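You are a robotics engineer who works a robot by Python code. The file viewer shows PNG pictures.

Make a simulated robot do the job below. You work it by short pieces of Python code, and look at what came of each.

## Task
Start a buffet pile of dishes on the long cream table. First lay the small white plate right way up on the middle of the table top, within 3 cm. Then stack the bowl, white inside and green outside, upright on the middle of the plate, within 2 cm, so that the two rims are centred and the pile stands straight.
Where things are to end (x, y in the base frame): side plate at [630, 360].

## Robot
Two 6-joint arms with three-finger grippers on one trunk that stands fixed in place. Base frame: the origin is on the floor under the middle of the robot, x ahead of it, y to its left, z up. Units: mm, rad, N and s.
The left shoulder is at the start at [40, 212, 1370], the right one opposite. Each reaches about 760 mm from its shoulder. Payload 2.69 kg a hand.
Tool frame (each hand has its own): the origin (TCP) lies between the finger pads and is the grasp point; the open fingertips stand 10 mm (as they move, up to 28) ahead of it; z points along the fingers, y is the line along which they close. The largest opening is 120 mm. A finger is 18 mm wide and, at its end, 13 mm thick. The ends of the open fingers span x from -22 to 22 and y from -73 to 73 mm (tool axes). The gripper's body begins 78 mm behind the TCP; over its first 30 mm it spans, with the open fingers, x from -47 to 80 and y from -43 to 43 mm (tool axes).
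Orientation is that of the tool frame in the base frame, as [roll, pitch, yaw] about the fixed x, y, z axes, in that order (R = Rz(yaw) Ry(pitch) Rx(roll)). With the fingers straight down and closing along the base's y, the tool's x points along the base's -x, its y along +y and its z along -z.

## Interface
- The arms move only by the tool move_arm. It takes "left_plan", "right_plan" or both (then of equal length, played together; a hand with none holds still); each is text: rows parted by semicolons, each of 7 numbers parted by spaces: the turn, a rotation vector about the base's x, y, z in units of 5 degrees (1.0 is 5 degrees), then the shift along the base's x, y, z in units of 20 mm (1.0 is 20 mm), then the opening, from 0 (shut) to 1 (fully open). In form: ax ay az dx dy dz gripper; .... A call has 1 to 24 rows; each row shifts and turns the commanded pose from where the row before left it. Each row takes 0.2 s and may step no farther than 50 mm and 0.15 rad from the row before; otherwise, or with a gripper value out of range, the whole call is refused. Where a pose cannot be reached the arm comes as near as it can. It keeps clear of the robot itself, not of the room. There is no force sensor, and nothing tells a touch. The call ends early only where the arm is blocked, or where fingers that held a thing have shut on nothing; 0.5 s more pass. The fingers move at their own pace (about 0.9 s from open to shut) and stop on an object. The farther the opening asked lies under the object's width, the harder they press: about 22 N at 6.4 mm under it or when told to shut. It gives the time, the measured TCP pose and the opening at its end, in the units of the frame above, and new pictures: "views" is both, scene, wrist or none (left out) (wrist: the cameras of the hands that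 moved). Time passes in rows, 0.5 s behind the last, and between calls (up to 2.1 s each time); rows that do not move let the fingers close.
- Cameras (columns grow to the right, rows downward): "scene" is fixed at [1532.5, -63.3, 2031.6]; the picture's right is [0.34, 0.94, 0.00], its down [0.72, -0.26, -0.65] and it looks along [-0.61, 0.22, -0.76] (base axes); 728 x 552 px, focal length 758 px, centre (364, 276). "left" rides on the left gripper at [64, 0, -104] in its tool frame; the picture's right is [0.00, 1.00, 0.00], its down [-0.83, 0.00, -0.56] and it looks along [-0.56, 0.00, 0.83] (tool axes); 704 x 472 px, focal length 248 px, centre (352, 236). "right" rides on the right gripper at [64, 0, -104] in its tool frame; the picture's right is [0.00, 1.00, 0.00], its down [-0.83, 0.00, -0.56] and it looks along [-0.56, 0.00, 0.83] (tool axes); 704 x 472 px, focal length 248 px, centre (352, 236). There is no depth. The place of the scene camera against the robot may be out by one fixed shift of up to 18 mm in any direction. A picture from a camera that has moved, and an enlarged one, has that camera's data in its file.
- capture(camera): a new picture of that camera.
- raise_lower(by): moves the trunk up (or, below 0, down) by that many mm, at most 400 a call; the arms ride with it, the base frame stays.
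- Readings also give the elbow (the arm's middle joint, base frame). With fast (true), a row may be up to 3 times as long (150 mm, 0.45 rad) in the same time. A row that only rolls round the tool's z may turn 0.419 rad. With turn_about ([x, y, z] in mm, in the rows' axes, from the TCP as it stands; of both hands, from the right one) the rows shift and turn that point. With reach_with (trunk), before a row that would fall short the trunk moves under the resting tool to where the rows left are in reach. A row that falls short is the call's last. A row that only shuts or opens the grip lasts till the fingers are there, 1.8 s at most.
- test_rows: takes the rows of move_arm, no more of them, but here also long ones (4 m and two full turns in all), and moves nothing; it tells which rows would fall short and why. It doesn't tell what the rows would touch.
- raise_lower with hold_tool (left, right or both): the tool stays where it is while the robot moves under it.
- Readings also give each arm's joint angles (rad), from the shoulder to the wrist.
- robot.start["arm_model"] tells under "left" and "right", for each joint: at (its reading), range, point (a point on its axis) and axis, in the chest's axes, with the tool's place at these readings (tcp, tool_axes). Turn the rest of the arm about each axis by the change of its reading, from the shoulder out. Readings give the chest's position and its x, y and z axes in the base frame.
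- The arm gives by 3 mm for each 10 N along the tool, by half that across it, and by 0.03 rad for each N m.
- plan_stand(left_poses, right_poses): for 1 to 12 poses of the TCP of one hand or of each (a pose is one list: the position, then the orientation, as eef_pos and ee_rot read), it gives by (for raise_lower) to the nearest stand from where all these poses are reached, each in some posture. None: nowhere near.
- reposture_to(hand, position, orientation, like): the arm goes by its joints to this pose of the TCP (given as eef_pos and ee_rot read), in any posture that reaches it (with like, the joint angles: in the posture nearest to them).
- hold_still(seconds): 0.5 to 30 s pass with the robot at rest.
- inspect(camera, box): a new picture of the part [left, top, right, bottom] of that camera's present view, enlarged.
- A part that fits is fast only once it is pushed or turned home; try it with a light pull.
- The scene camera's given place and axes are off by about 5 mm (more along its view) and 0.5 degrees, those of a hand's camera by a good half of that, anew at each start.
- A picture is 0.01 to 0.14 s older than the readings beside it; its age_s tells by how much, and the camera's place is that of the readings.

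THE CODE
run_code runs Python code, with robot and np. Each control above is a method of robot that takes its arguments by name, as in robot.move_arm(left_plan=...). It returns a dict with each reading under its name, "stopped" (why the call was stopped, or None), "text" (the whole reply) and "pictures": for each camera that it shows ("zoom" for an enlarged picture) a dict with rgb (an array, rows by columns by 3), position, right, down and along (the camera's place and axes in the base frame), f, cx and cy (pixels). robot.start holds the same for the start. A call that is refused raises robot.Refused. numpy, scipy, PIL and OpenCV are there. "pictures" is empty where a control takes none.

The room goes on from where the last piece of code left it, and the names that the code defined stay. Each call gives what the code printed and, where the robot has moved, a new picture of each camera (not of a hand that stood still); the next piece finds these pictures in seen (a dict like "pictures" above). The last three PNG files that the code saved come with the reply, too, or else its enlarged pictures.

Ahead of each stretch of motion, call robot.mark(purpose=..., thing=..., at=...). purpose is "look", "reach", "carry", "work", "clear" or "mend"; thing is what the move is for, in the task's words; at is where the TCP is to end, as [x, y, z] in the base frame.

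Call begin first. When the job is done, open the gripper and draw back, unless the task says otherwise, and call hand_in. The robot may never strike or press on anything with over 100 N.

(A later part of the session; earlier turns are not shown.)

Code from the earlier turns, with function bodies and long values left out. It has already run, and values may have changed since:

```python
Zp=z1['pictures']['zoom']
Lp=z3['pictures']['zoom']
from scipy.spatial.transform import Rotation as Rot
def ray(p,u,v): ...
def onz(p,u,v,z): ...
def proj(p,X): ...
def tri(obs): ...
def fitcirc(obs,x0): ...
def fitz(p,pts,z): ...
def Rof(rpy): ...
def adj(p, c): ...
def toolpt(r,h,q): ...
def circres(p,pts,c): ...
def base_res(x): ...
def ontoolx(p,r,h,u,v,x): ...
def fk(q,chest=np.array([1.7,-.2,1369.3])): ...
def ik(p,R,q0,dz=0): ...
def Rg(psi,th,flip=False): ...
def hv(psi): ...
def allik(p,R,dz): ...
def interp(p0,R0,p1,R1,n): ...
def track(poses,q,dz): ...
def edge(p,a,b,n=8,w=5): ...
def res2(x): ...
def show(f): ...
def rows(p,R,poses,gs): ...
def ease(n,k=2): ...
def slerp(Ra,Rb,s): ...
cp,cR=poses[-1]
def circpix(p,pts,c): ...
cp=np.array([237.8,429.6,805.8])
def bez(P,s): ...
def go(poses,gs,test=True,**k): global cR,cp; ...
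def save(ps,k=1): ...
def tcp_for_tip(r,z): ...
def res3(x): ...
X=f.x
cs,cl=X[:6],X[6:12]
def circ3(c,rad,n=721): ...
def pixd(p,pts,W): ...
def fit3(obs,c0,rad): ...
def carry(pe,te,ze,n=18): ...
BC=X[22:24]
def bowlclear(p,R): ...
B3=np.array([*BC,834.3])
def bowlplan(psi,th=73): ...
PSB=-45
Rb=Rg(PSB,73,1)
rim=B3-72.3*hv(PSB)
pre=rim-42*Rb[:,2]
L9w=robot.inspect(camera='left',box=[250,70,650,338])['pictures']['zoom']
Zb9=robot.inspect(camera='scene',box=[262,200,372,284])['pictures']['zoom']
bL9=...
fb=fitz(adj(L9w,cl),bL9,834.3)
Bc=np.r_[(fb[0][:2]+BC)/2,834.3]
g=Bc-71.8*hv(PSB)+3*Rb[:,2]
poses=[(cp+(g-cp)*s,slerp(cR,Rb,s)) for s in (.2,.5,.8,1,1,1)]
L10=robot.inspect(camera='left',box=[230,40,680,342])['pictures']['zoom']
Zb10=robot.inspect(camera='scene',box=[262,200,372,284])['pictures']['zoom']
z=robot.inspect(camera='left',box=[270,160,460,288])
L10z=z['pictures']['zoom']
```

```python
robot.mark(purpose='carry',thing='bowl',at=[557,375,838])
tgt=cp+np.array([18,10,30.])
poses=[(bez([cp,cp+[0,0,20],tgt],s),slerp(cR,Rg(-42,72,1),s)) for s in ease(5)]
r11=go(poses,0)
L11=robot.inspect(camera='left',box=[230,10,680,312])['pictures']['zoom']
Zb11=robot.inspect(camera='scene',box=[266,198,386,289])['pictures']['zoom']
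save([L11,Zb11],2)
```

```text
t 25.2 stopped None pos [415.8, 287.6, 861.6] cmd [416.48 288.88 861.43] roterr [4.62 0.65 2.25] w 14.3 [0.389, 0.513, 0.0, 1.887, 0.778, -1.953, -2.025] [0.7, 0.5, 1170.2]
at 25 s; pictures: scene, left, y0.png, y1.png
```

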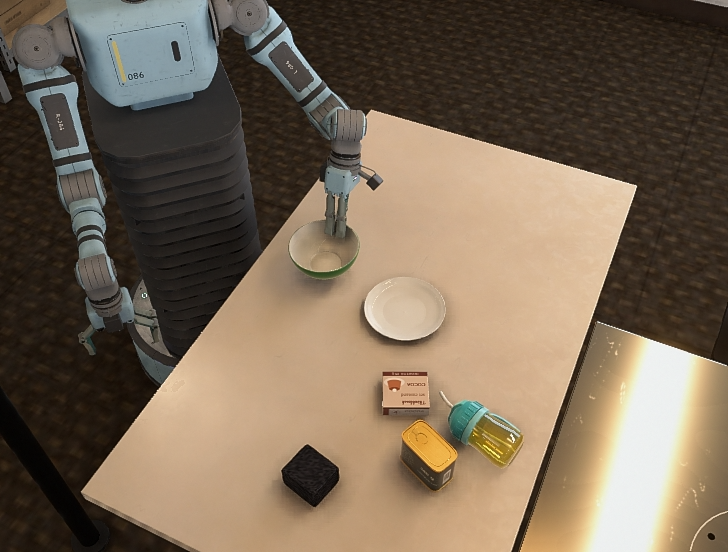

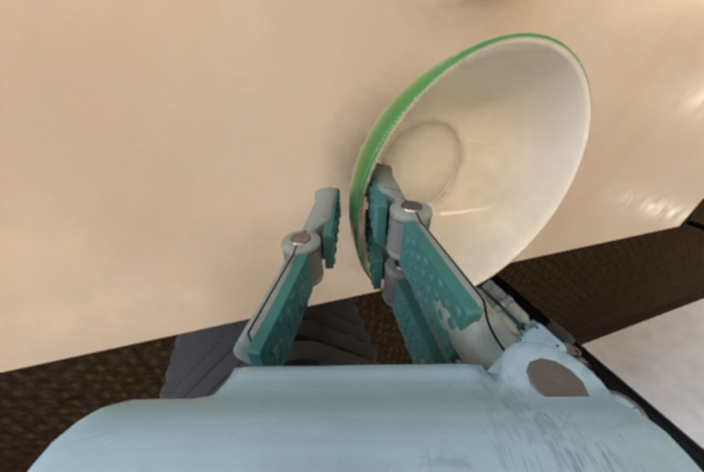

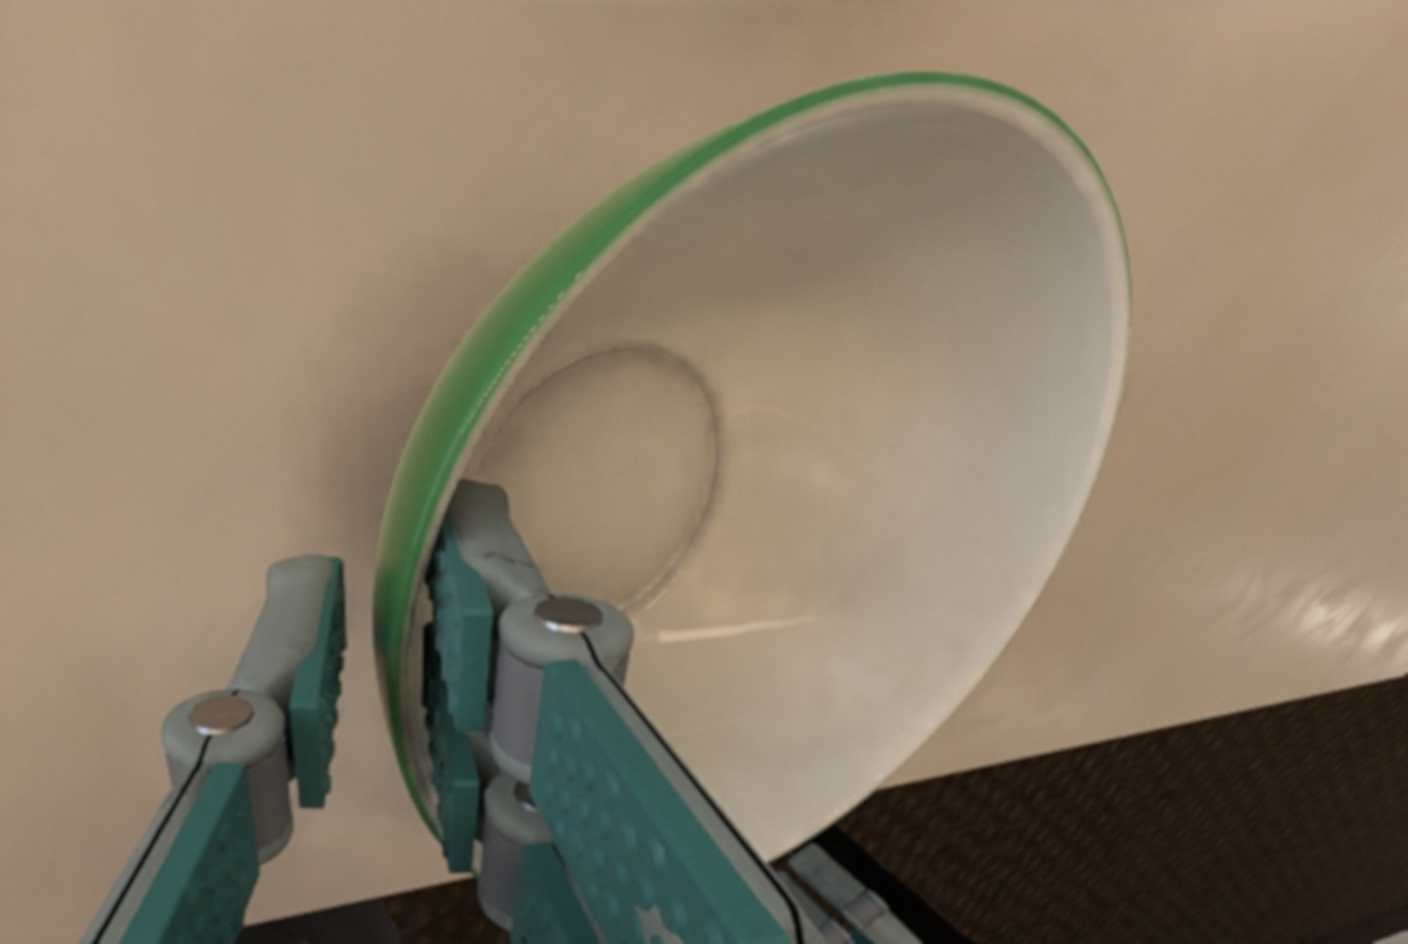

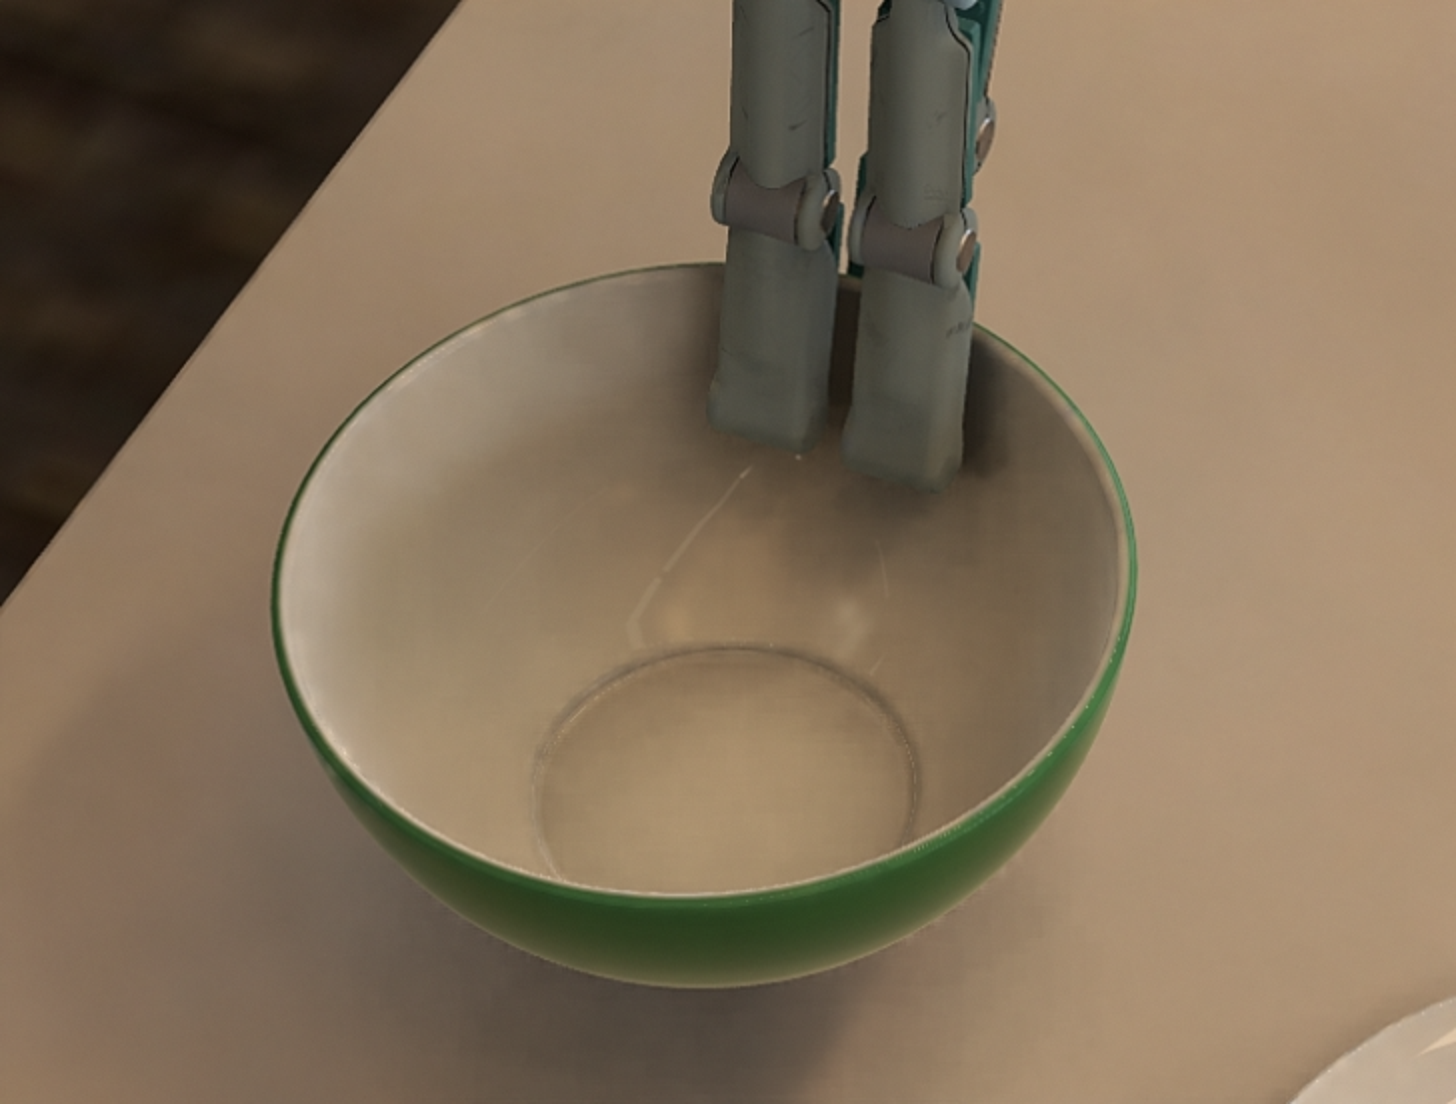

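```python
bS11=np.array([(271,590),(295,485),(370,390),(480,318),(600,275),(700,262),(1000,337),(1080,410),(1125,490),(1138,570),(1095,705),(1000,803),(880,868),(720,903),(560,888),(420,825),(320,730)])/2
bL11=np.array([(930,71),(1010,87),(1080,138),(1120,220),(1131,320),(1110,440),(1050,575),(970,695),(880,785),(790,853),(440,843),(400,720),(408,580),(460,440),(560,290),(680,175),(800,100)])/2
c11,n11,e=fit3([(adj(Zb11,cs),bS11),(adj(L11,cl),bL11)],[470,240,862],74.2)
print(c11,e,'tilt fwd,side',np.degrees([n11@hv(-42),n11@hv(48)]))
Rm=Rof(r11['left_ee_rot']);ob=Rm.T@(c11[:3]-r11['left_eef_pos']);nb=Rm.T@n11;print(ob,nb)
def level(R,nb):
    n=R@nb;ax=np.cross(n,[0,0,1]);return Rot.from_rotvec(ax/np.linalg.norm(ax)*np.arccos(n[2])).as_matrix()@R
Re=level(Rg(-10,71,1),nb);PL=np.array([628.4,361.8])
c0=cp+cR@ob;c1=np.r_[PL,857]
poses=[]
for s in ease(13,3):
    R=slerp(cR,Re,s);c=bez([c0,c0+(c1-c0)*.3+[0,0,22],c1-(c1-c0)*.06+[0,0,34],c1],s);poses.append((c-R@ob,R));print(c,end='')
Q,E,EL=track(poses,r11['left_joint angles'],-200);print(Q[:,5],E.max())
assert e<3 and n11[2]>.995
robot.mark(purpose='carry',thing='bowl',at=(poses[-1][0]-[0,0,15]).tolist())
r12=go(poses,0)
L12=robot.inspect(camera='left',box=[230,10,680,312])['pictures']['zoom']
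BX2=[340,244,480,350]
S12=robot.inspect(camera='scene',box=BX2)['pictures']['zoom']
save([L12,S12],2)
```

```text
[471.34 237.77 863.28   0.03   0.03] 2.354555954437494 tilt fwd,side [ 2.5  -0.25]
[-0.03 71.56 21.2 ] [-0.    0.35 -0.94]
[475.53 241.77 864.86][483.31 247.88 867.68][496.14 257.95 871.49][514.85 272.64 875.69][534.58 288.14 878.71][554.49 303.77 880.36][573.7  318.85 880.46][591.36 332.71 878.85][606.59 344.67 875.33][618.53 354.05 869.72][624.82 358.99 864.04][627.53 361.12 859.5 ][628.4 361.8 857. ][-1.95 -1.94 -1.94 -1.93 -1.91 -1.88 -1.85 -1.81 -1.76 -1.71 -1.65 -1.61 -1.59 -1.58] 9.628637069506748e-12
t 29.1 stopped None pos [555.6, 374.1, 852.0] cmd [555.06 374.76 852.06] roterr [3.3  4.17 2.75] w 15.1 [0.813, 0.421, 0.0, 1.065, 0.429, -1.583, -1.93] [0.6, 0.7, 1170.2]
at 29 s; pictures: scene, left, y0.png, y1.png
```

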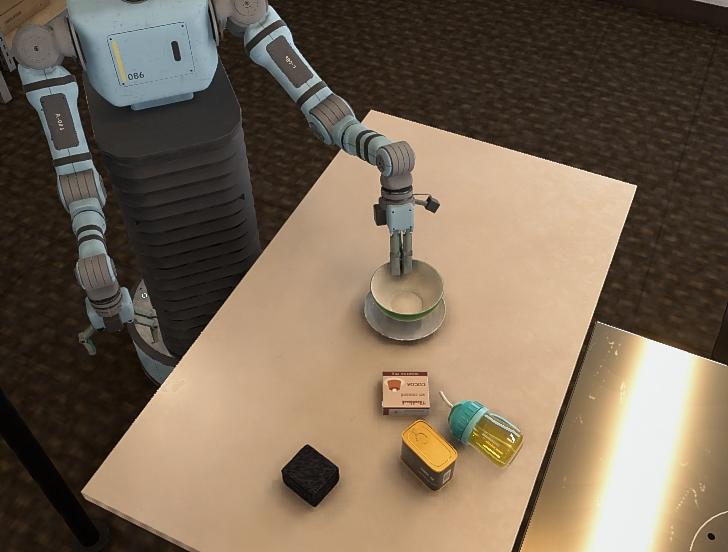

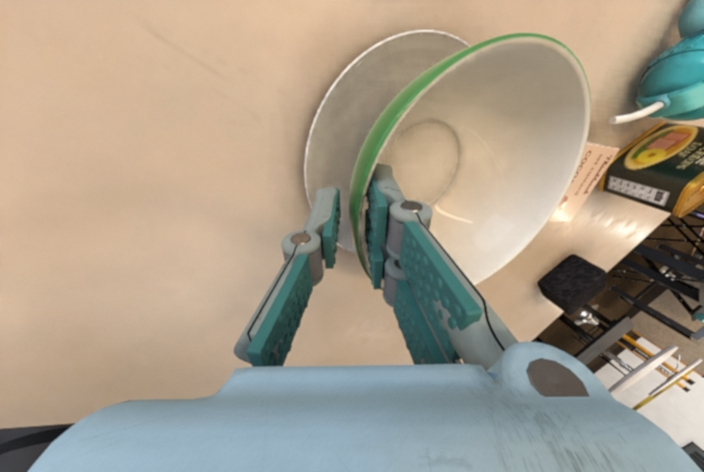

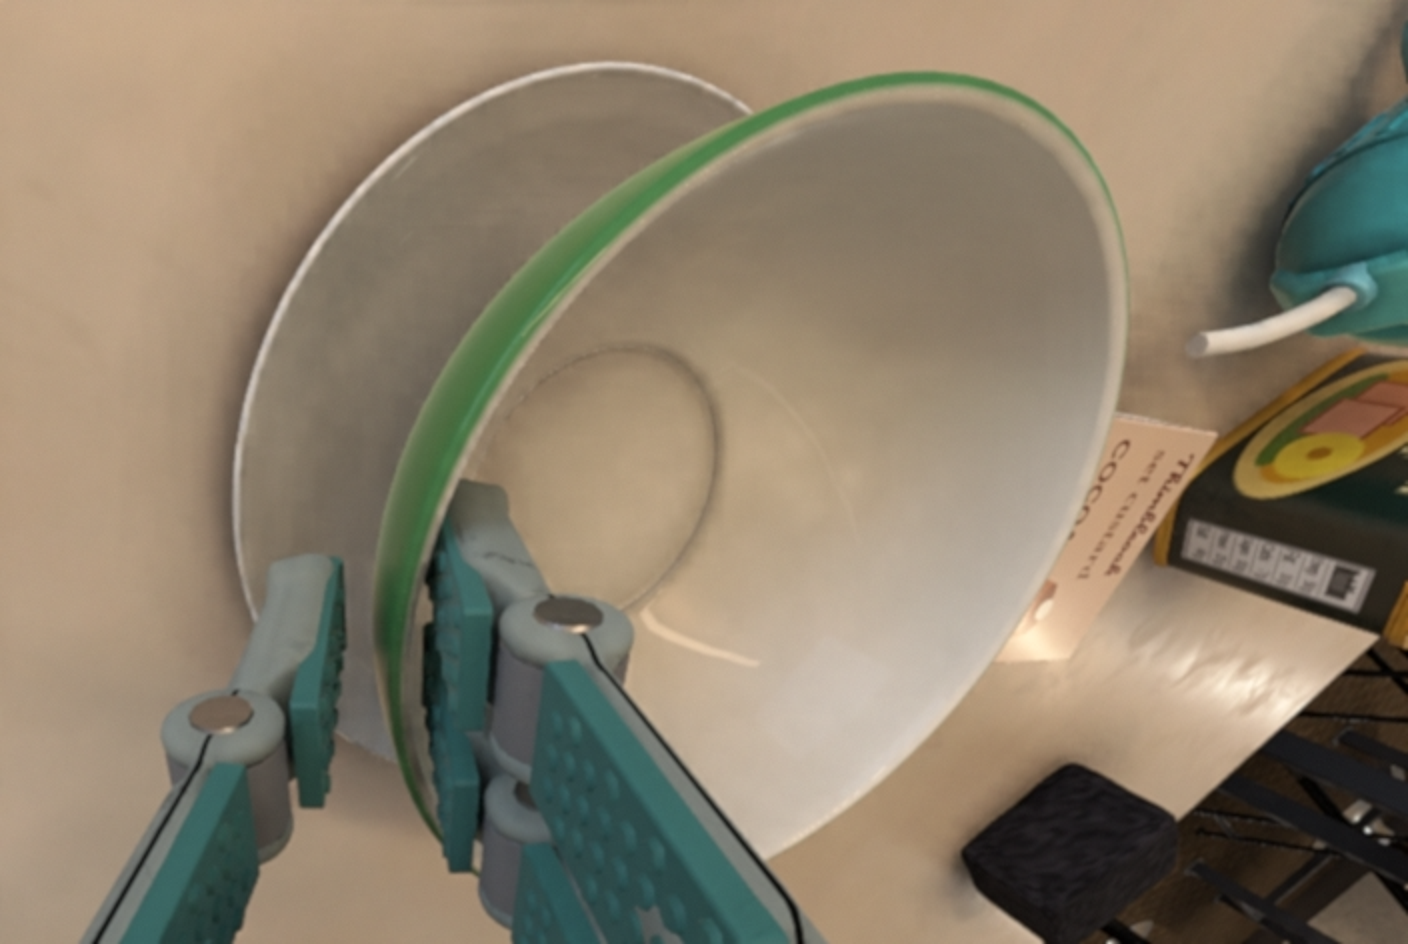

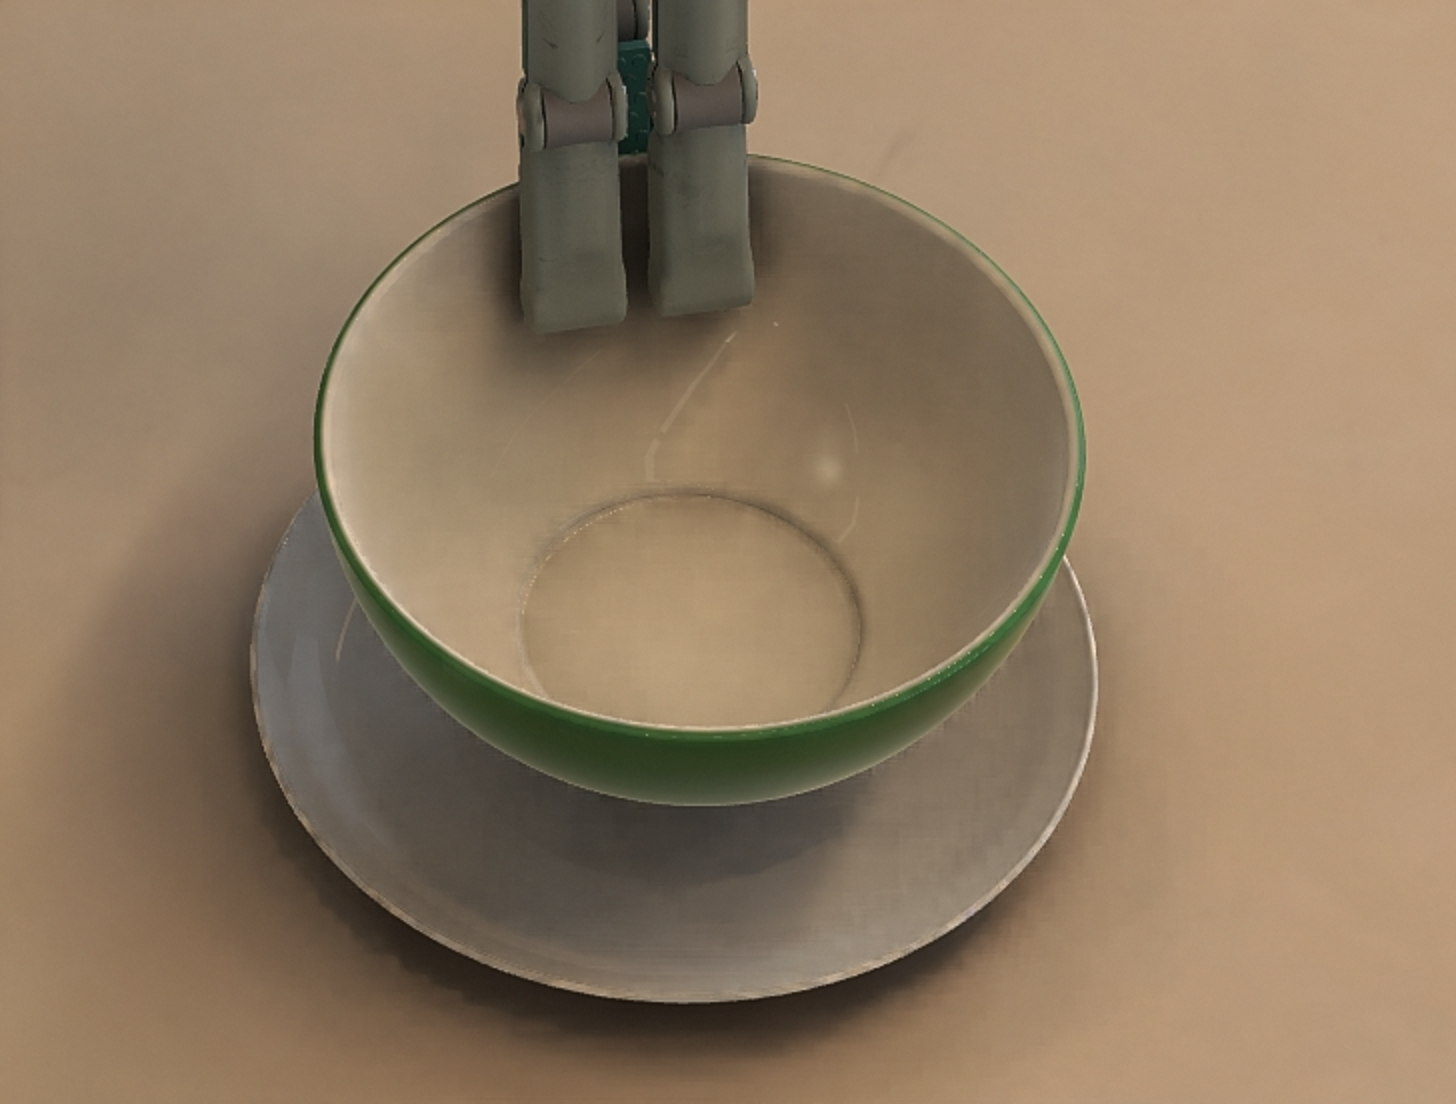

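```python
bS12=np.array([(313,440),(338,337),(410,247),(500,189),(770,156),(880,188),(980,253),(1055,340),(1086,450),(1057,565),(975,657),(860,716),(720,737),(580,720),(450,664),(352,560)])/2
pS12=np.array([(300,508),(262,590),(250,670),(275,780),(360,888),(500,970),(690,1004),(850,977),(990,900),(1075,780),(1099,680),(1080,585)])/2
pL12=np.array([(745,105),(680,71),(610,61),(510,80),(410,139),(320,235),(255,365),(232,490),(247,605),(370,750)])/2
cb,nb2,e=fit3([(adj(S12,cs),bS12),(adj(L12,cl),bL11-[.7,0])],[628,362,857],74.2);print(cb,np.degrees(nb2[:2]),e)
cq,nq,e=fit3([(adj(S12,cs),pS12),(adj(L12,cl),pL12)],[628,362,786],84.6);print(cq,np.degrees(nq[:2]),e)
print('plate floor',tri([(adj(Zp,cs),339,302),(adj(Lp,cl),294,261)]), X[18:22])
```

```text
[628.9  363.05 857.19  -0.     0.01] [0.82 0.12] 1.8278067942801575
[629.66 360.74 787.48  -0.01  -0.02] [-1.02  0.57] 1.6892606092791957
plate floor (array([346.29, 517.28, 772.47]), [np.float64(0.3552069068845711), np.float64(0.3552069068844565)]) [345.25 517.77 785.29  84.57]
at 29 s; pictures: none, as the robot has not moved
```

```python
tgt=cp+np.array([0,-1.2,-15.5])
robot.mark(purpose='carry',thing='bowl',at=tgt.tolist())
r13=go([(cp+(tgt-cp)*s,cR) for s in (.35,.68,.88,1)],0)
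L13=robot.inspect(camera='left',box=[230,10,680,312])['pictures']['zoom']
S13=robot.inspect(camera='scene',box=BX2)['pictures']['zoom']
save([L13,S13],2)
```

```text
t 30.4 stopped None pos [554.2, 372.2, 837.5] cmd [555.06 373.56 836.56] roterr [3.3  4.17 2.75] w 15.1 [0.785, 0.41, 0.0, 1.058, 0.426, -1.546, -1.93] [0.7, 0.7, 1170.2]
at 30 s; pictures: scene, left, y0.png, y1.png
```

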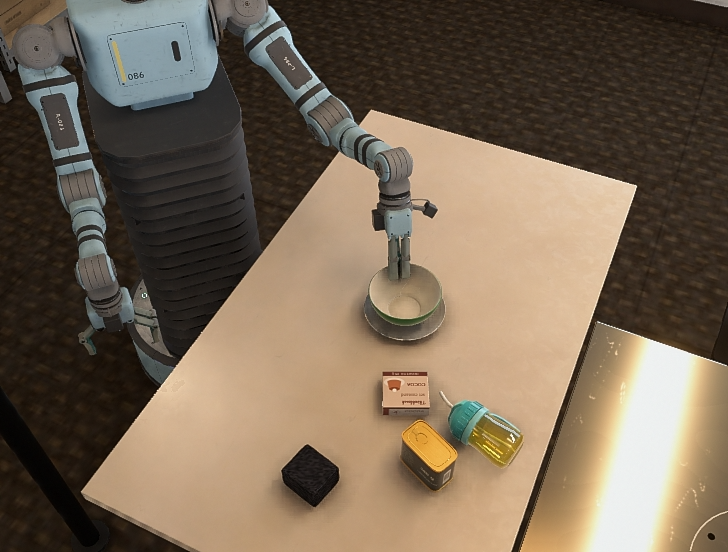

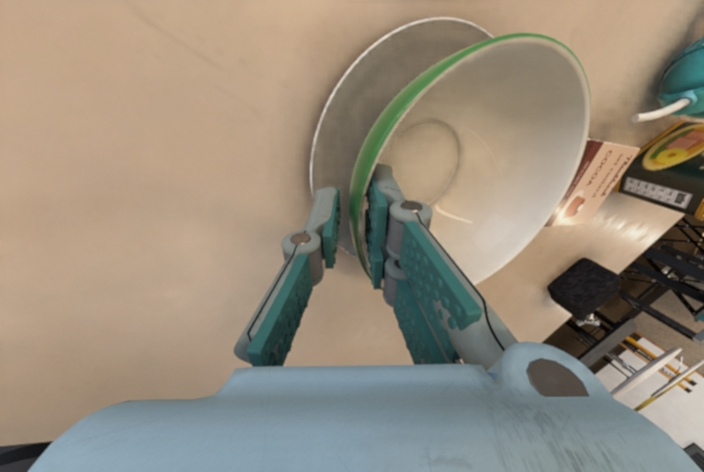

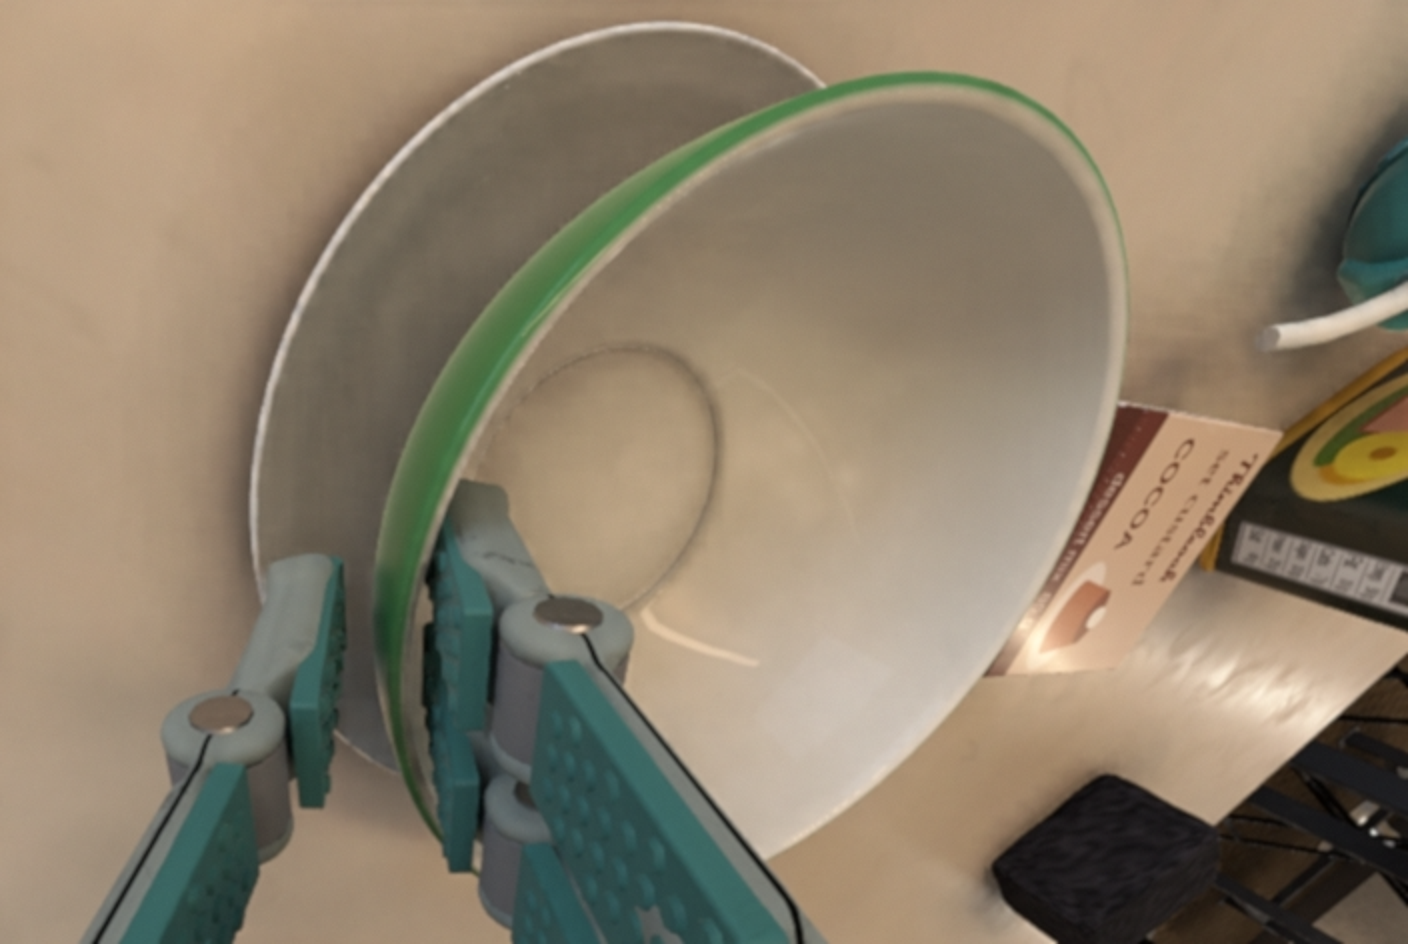

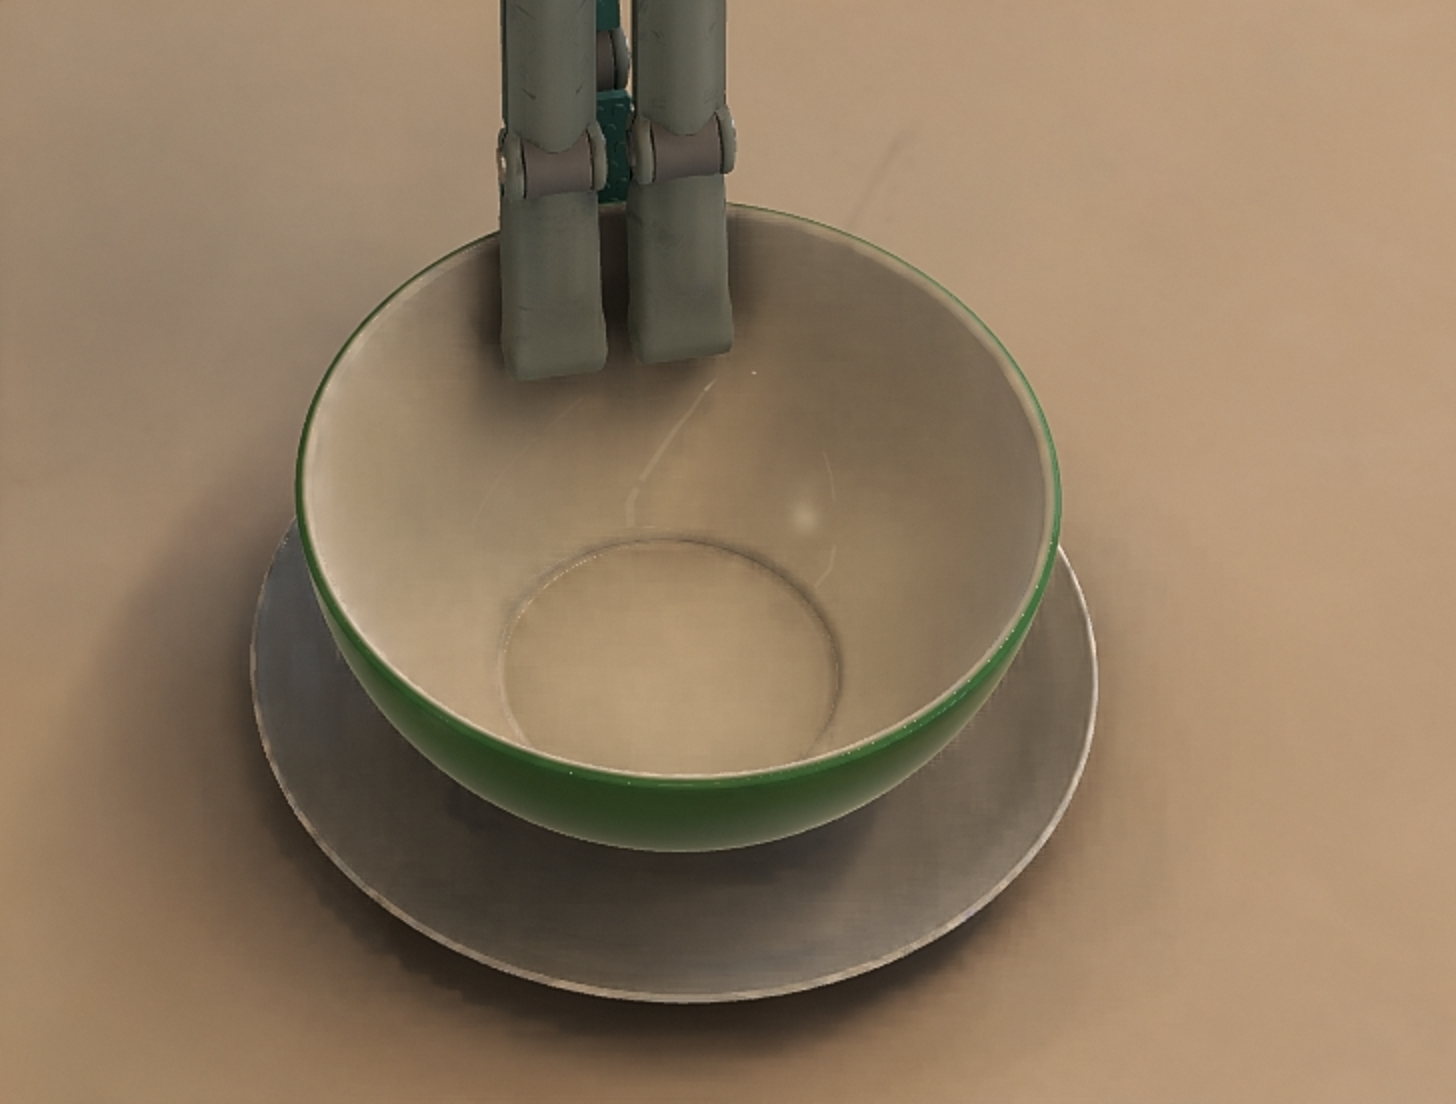

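```python
tgt=cp+np.array([0,0,-3.2])
robot.mark(purpose='carry',thing='bowl',at=tgt.tolist())
r14=go([(cp+(tgt-cp)*s,cR) for s in (.6,1)],0,test=False)
L14=robot.inspect(camera='left',box=[230,10,680,312])['pictures']['zoom']
def greenx(p,row):
    a=p['rgb'][row,500:600].astype(float);return 500+np.argmax(a[:,1]-a[:,0])
print([greenx(p,90) for p in (L12,L13,L14)])
save([L14],2)
```

```text
t 31.0 stopped None pos [554.1, 372.2, 837.0] cmd [555.06 373.56 833.36] roterr [-0.04 -3.37  2.76] w 15.1 [0.782, 0.412, 0.0, 1.056, 0.433, -1.534, -1.932] [-0.9, 0.7, 1169.4]
[np.int64(550), np.int64(550), np.int64(550)]
at 31 s; pictures: scene, y0.png
```

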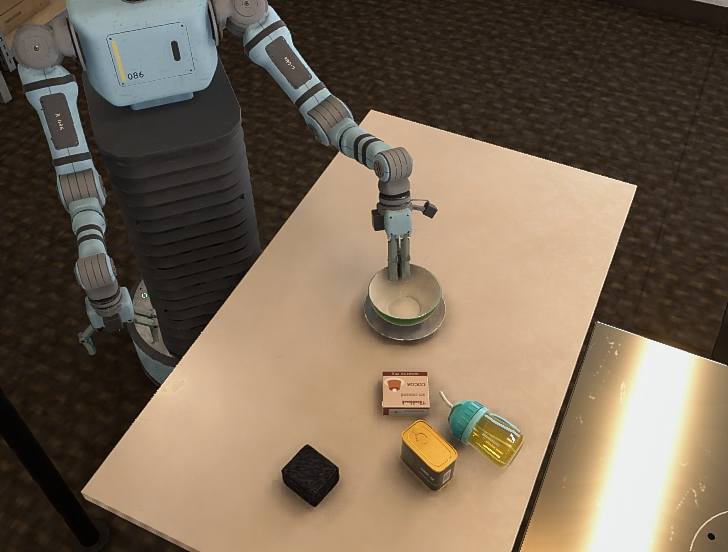

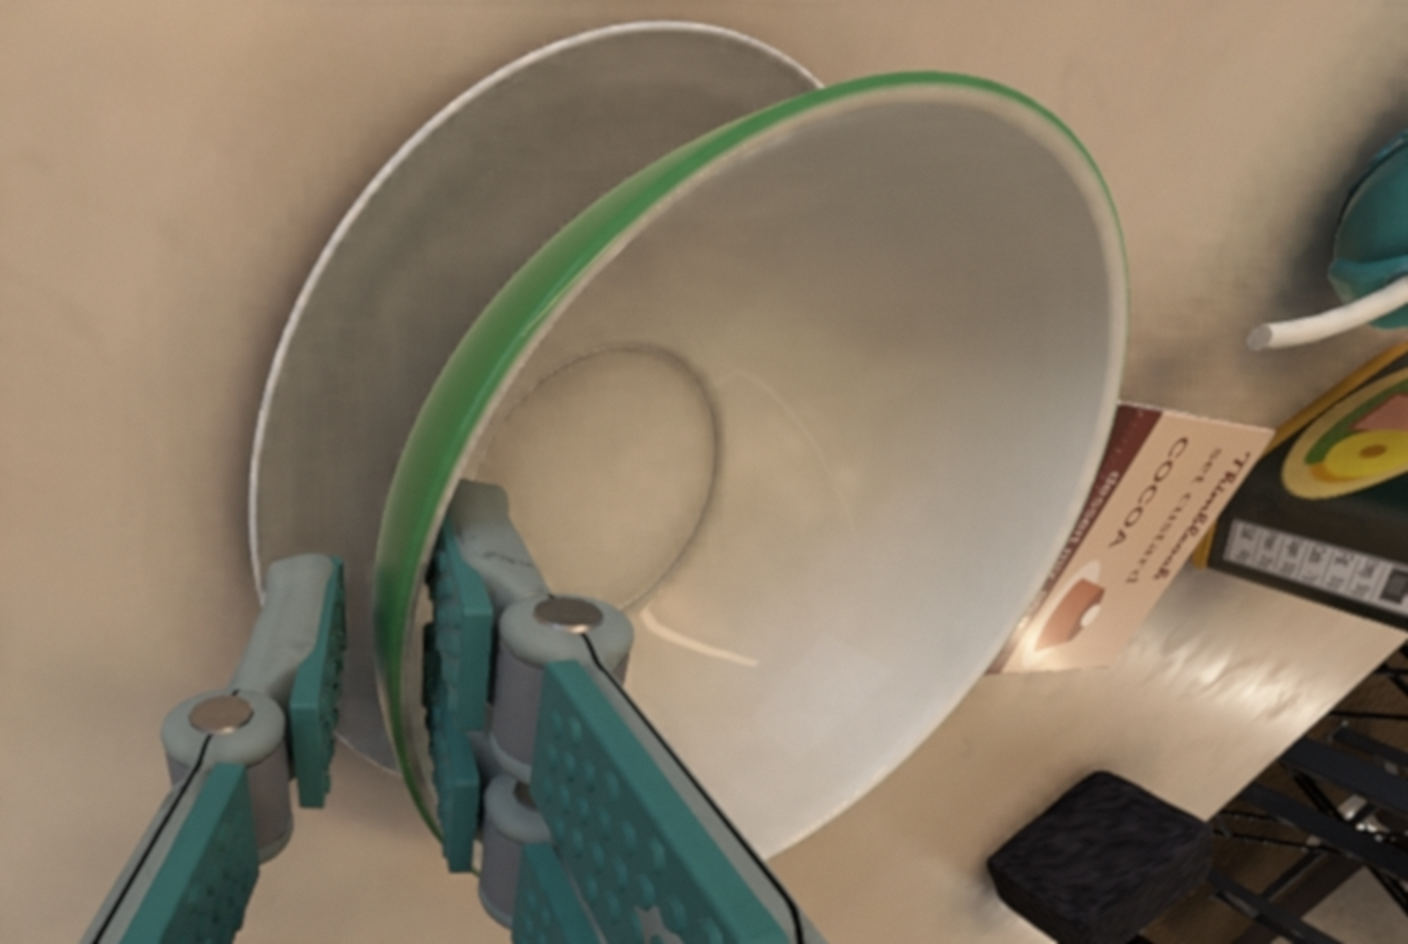

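```python
ax=cR[:,2];end=np.array([465,405,965.]);Rend=Rg(-10,62,1)
robot.mark(purpose='clear',thing='bowl',at=end.tolist())
a=cp-58*ax
poses=[(cp,cR),(cp,cR),(cp-12*ax,cR),(cp-33*ax,cR),(a,cR)]+[(bez([a,a-45*ax,end],s),slerp(cR,Rend,s)) for s in (.27,.53,.76,.92,1)]
r15=go(poses,[.2,.3,.3,.3,.3,.4,.65,.9,1,1])
L15=robot.inspect(camera='left',box=[290,40,590,241])['pictures']['zoom']
S15=robot.inspect(camera='scene',box=BX2)['pictures']['zoom']
save([L15,S15],2)
```

```text
t 33.9 stopped None pos [464.7, 405.2, 965.2] cmd [465. 405. 965.] roterr [-0.16 -0.89 -1.26] w 120.0 [0.565, 0.864, 0.0, 1.747, 0.965, -1.752, -1.574] [-0.5, 0.9, 1169.3]
at 34 s; pictures: scene, left, y0.png, y1.png
```

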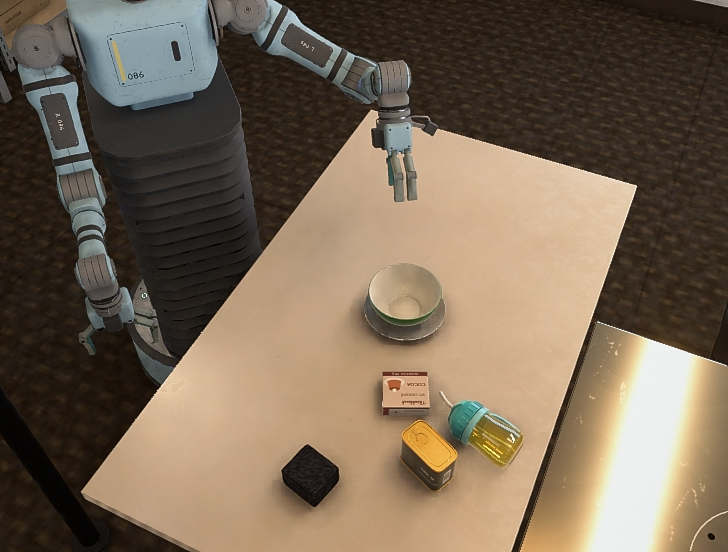

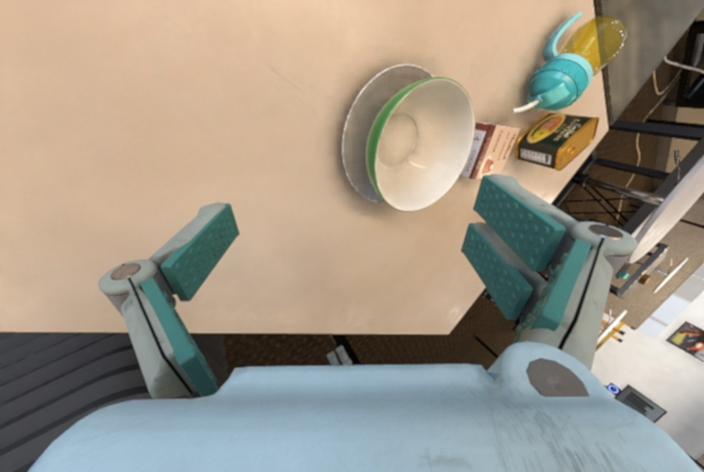

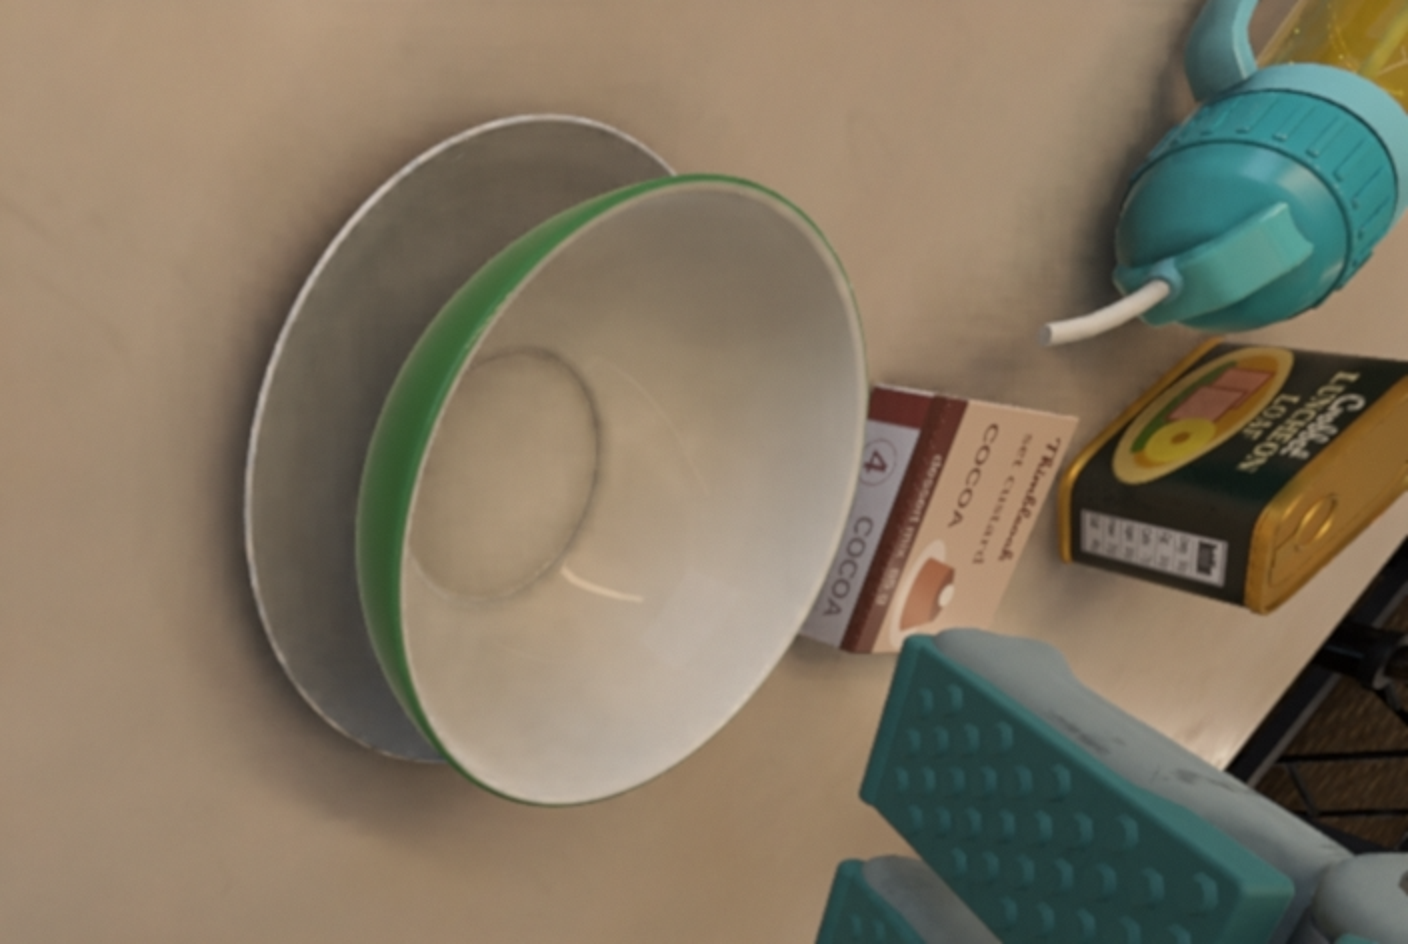

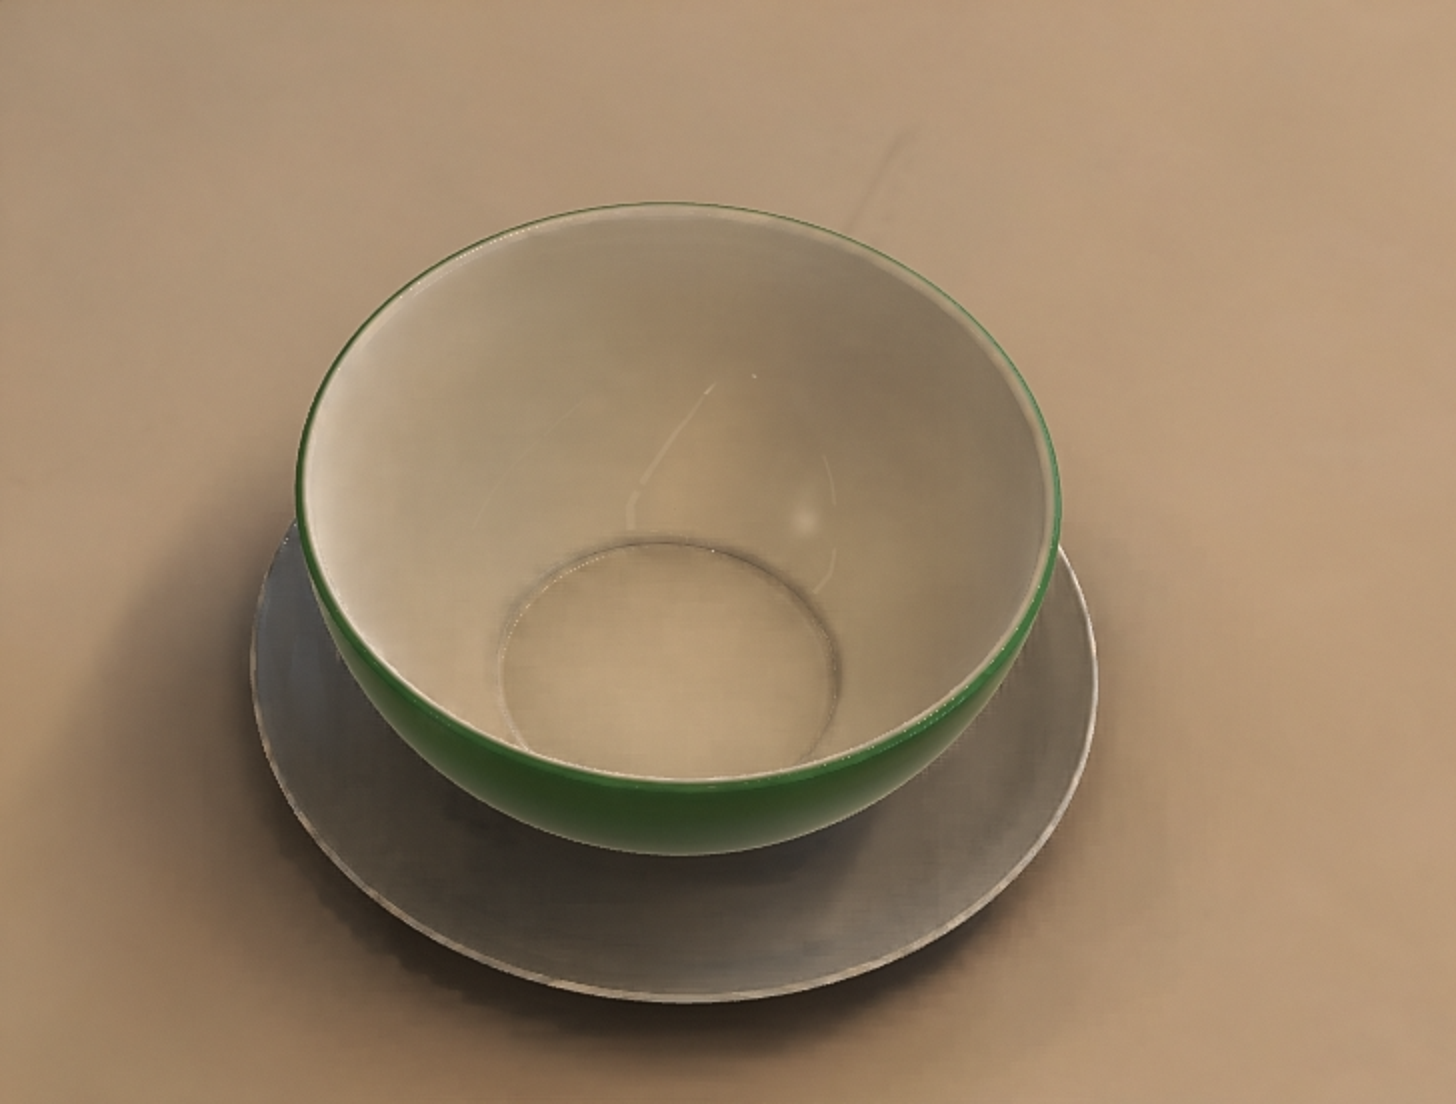

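```python
bS15=np.array([(295,490),(322,383),(400,288),(520,224),(670,201),(820,228),(950,295),(1030,390),(1062,500),(1032,615),(950,706),(830,767),(690,786),(550,766),(425,709),(332,608)])/2
bL15=np.array([(705,173),(770,189),(830,248),(865,350),(862,490),(820,600),(745,710),(650,783),(555,807),(480,787),(425,725),(399,600),(413,470),(465,350),(540,255),(620,197)])/2
pL15=np.array([(670,167),(610,126),(545,114),(460,132),(370,199),(295,305),(252,430),(246,550),(275,665),(330,730),(410,762)])/2
cb,nb2,e=fit3([(adj(S15,cs),bS15),(adj(L15,cl),bL15)],[628,362,843],74.2);print('bowl',cb[:3],np.degrees(nb2[:2]),e)
cq,nq,e=fit3([(adj(S15,cs),pS12),(adj(L15,cl),pL15)],[628,362,786],84.6);print('plate',cq[:3],np.degrees(nq[:2]),e)
print('plate off goal',np.linalg.norm(cq[:2]-[630,360]),'bowl off plate',np.linalg.norm(cq[:2]-cb[:2]))
```

```text
bowl [627.88 360.02 842.42] [0.27 0.2 ] 1.5503614931511975
plate [628.2  361.35 787.65] [ 0.49 -0.72] 1.7193221479607295
plate off goal 2.254011213352415 bowl off plate 1.3702691085131526
at 34 s; pictures: none, as the robot has not moved
```

Request:
hand_in()

```text
Handed in.
```

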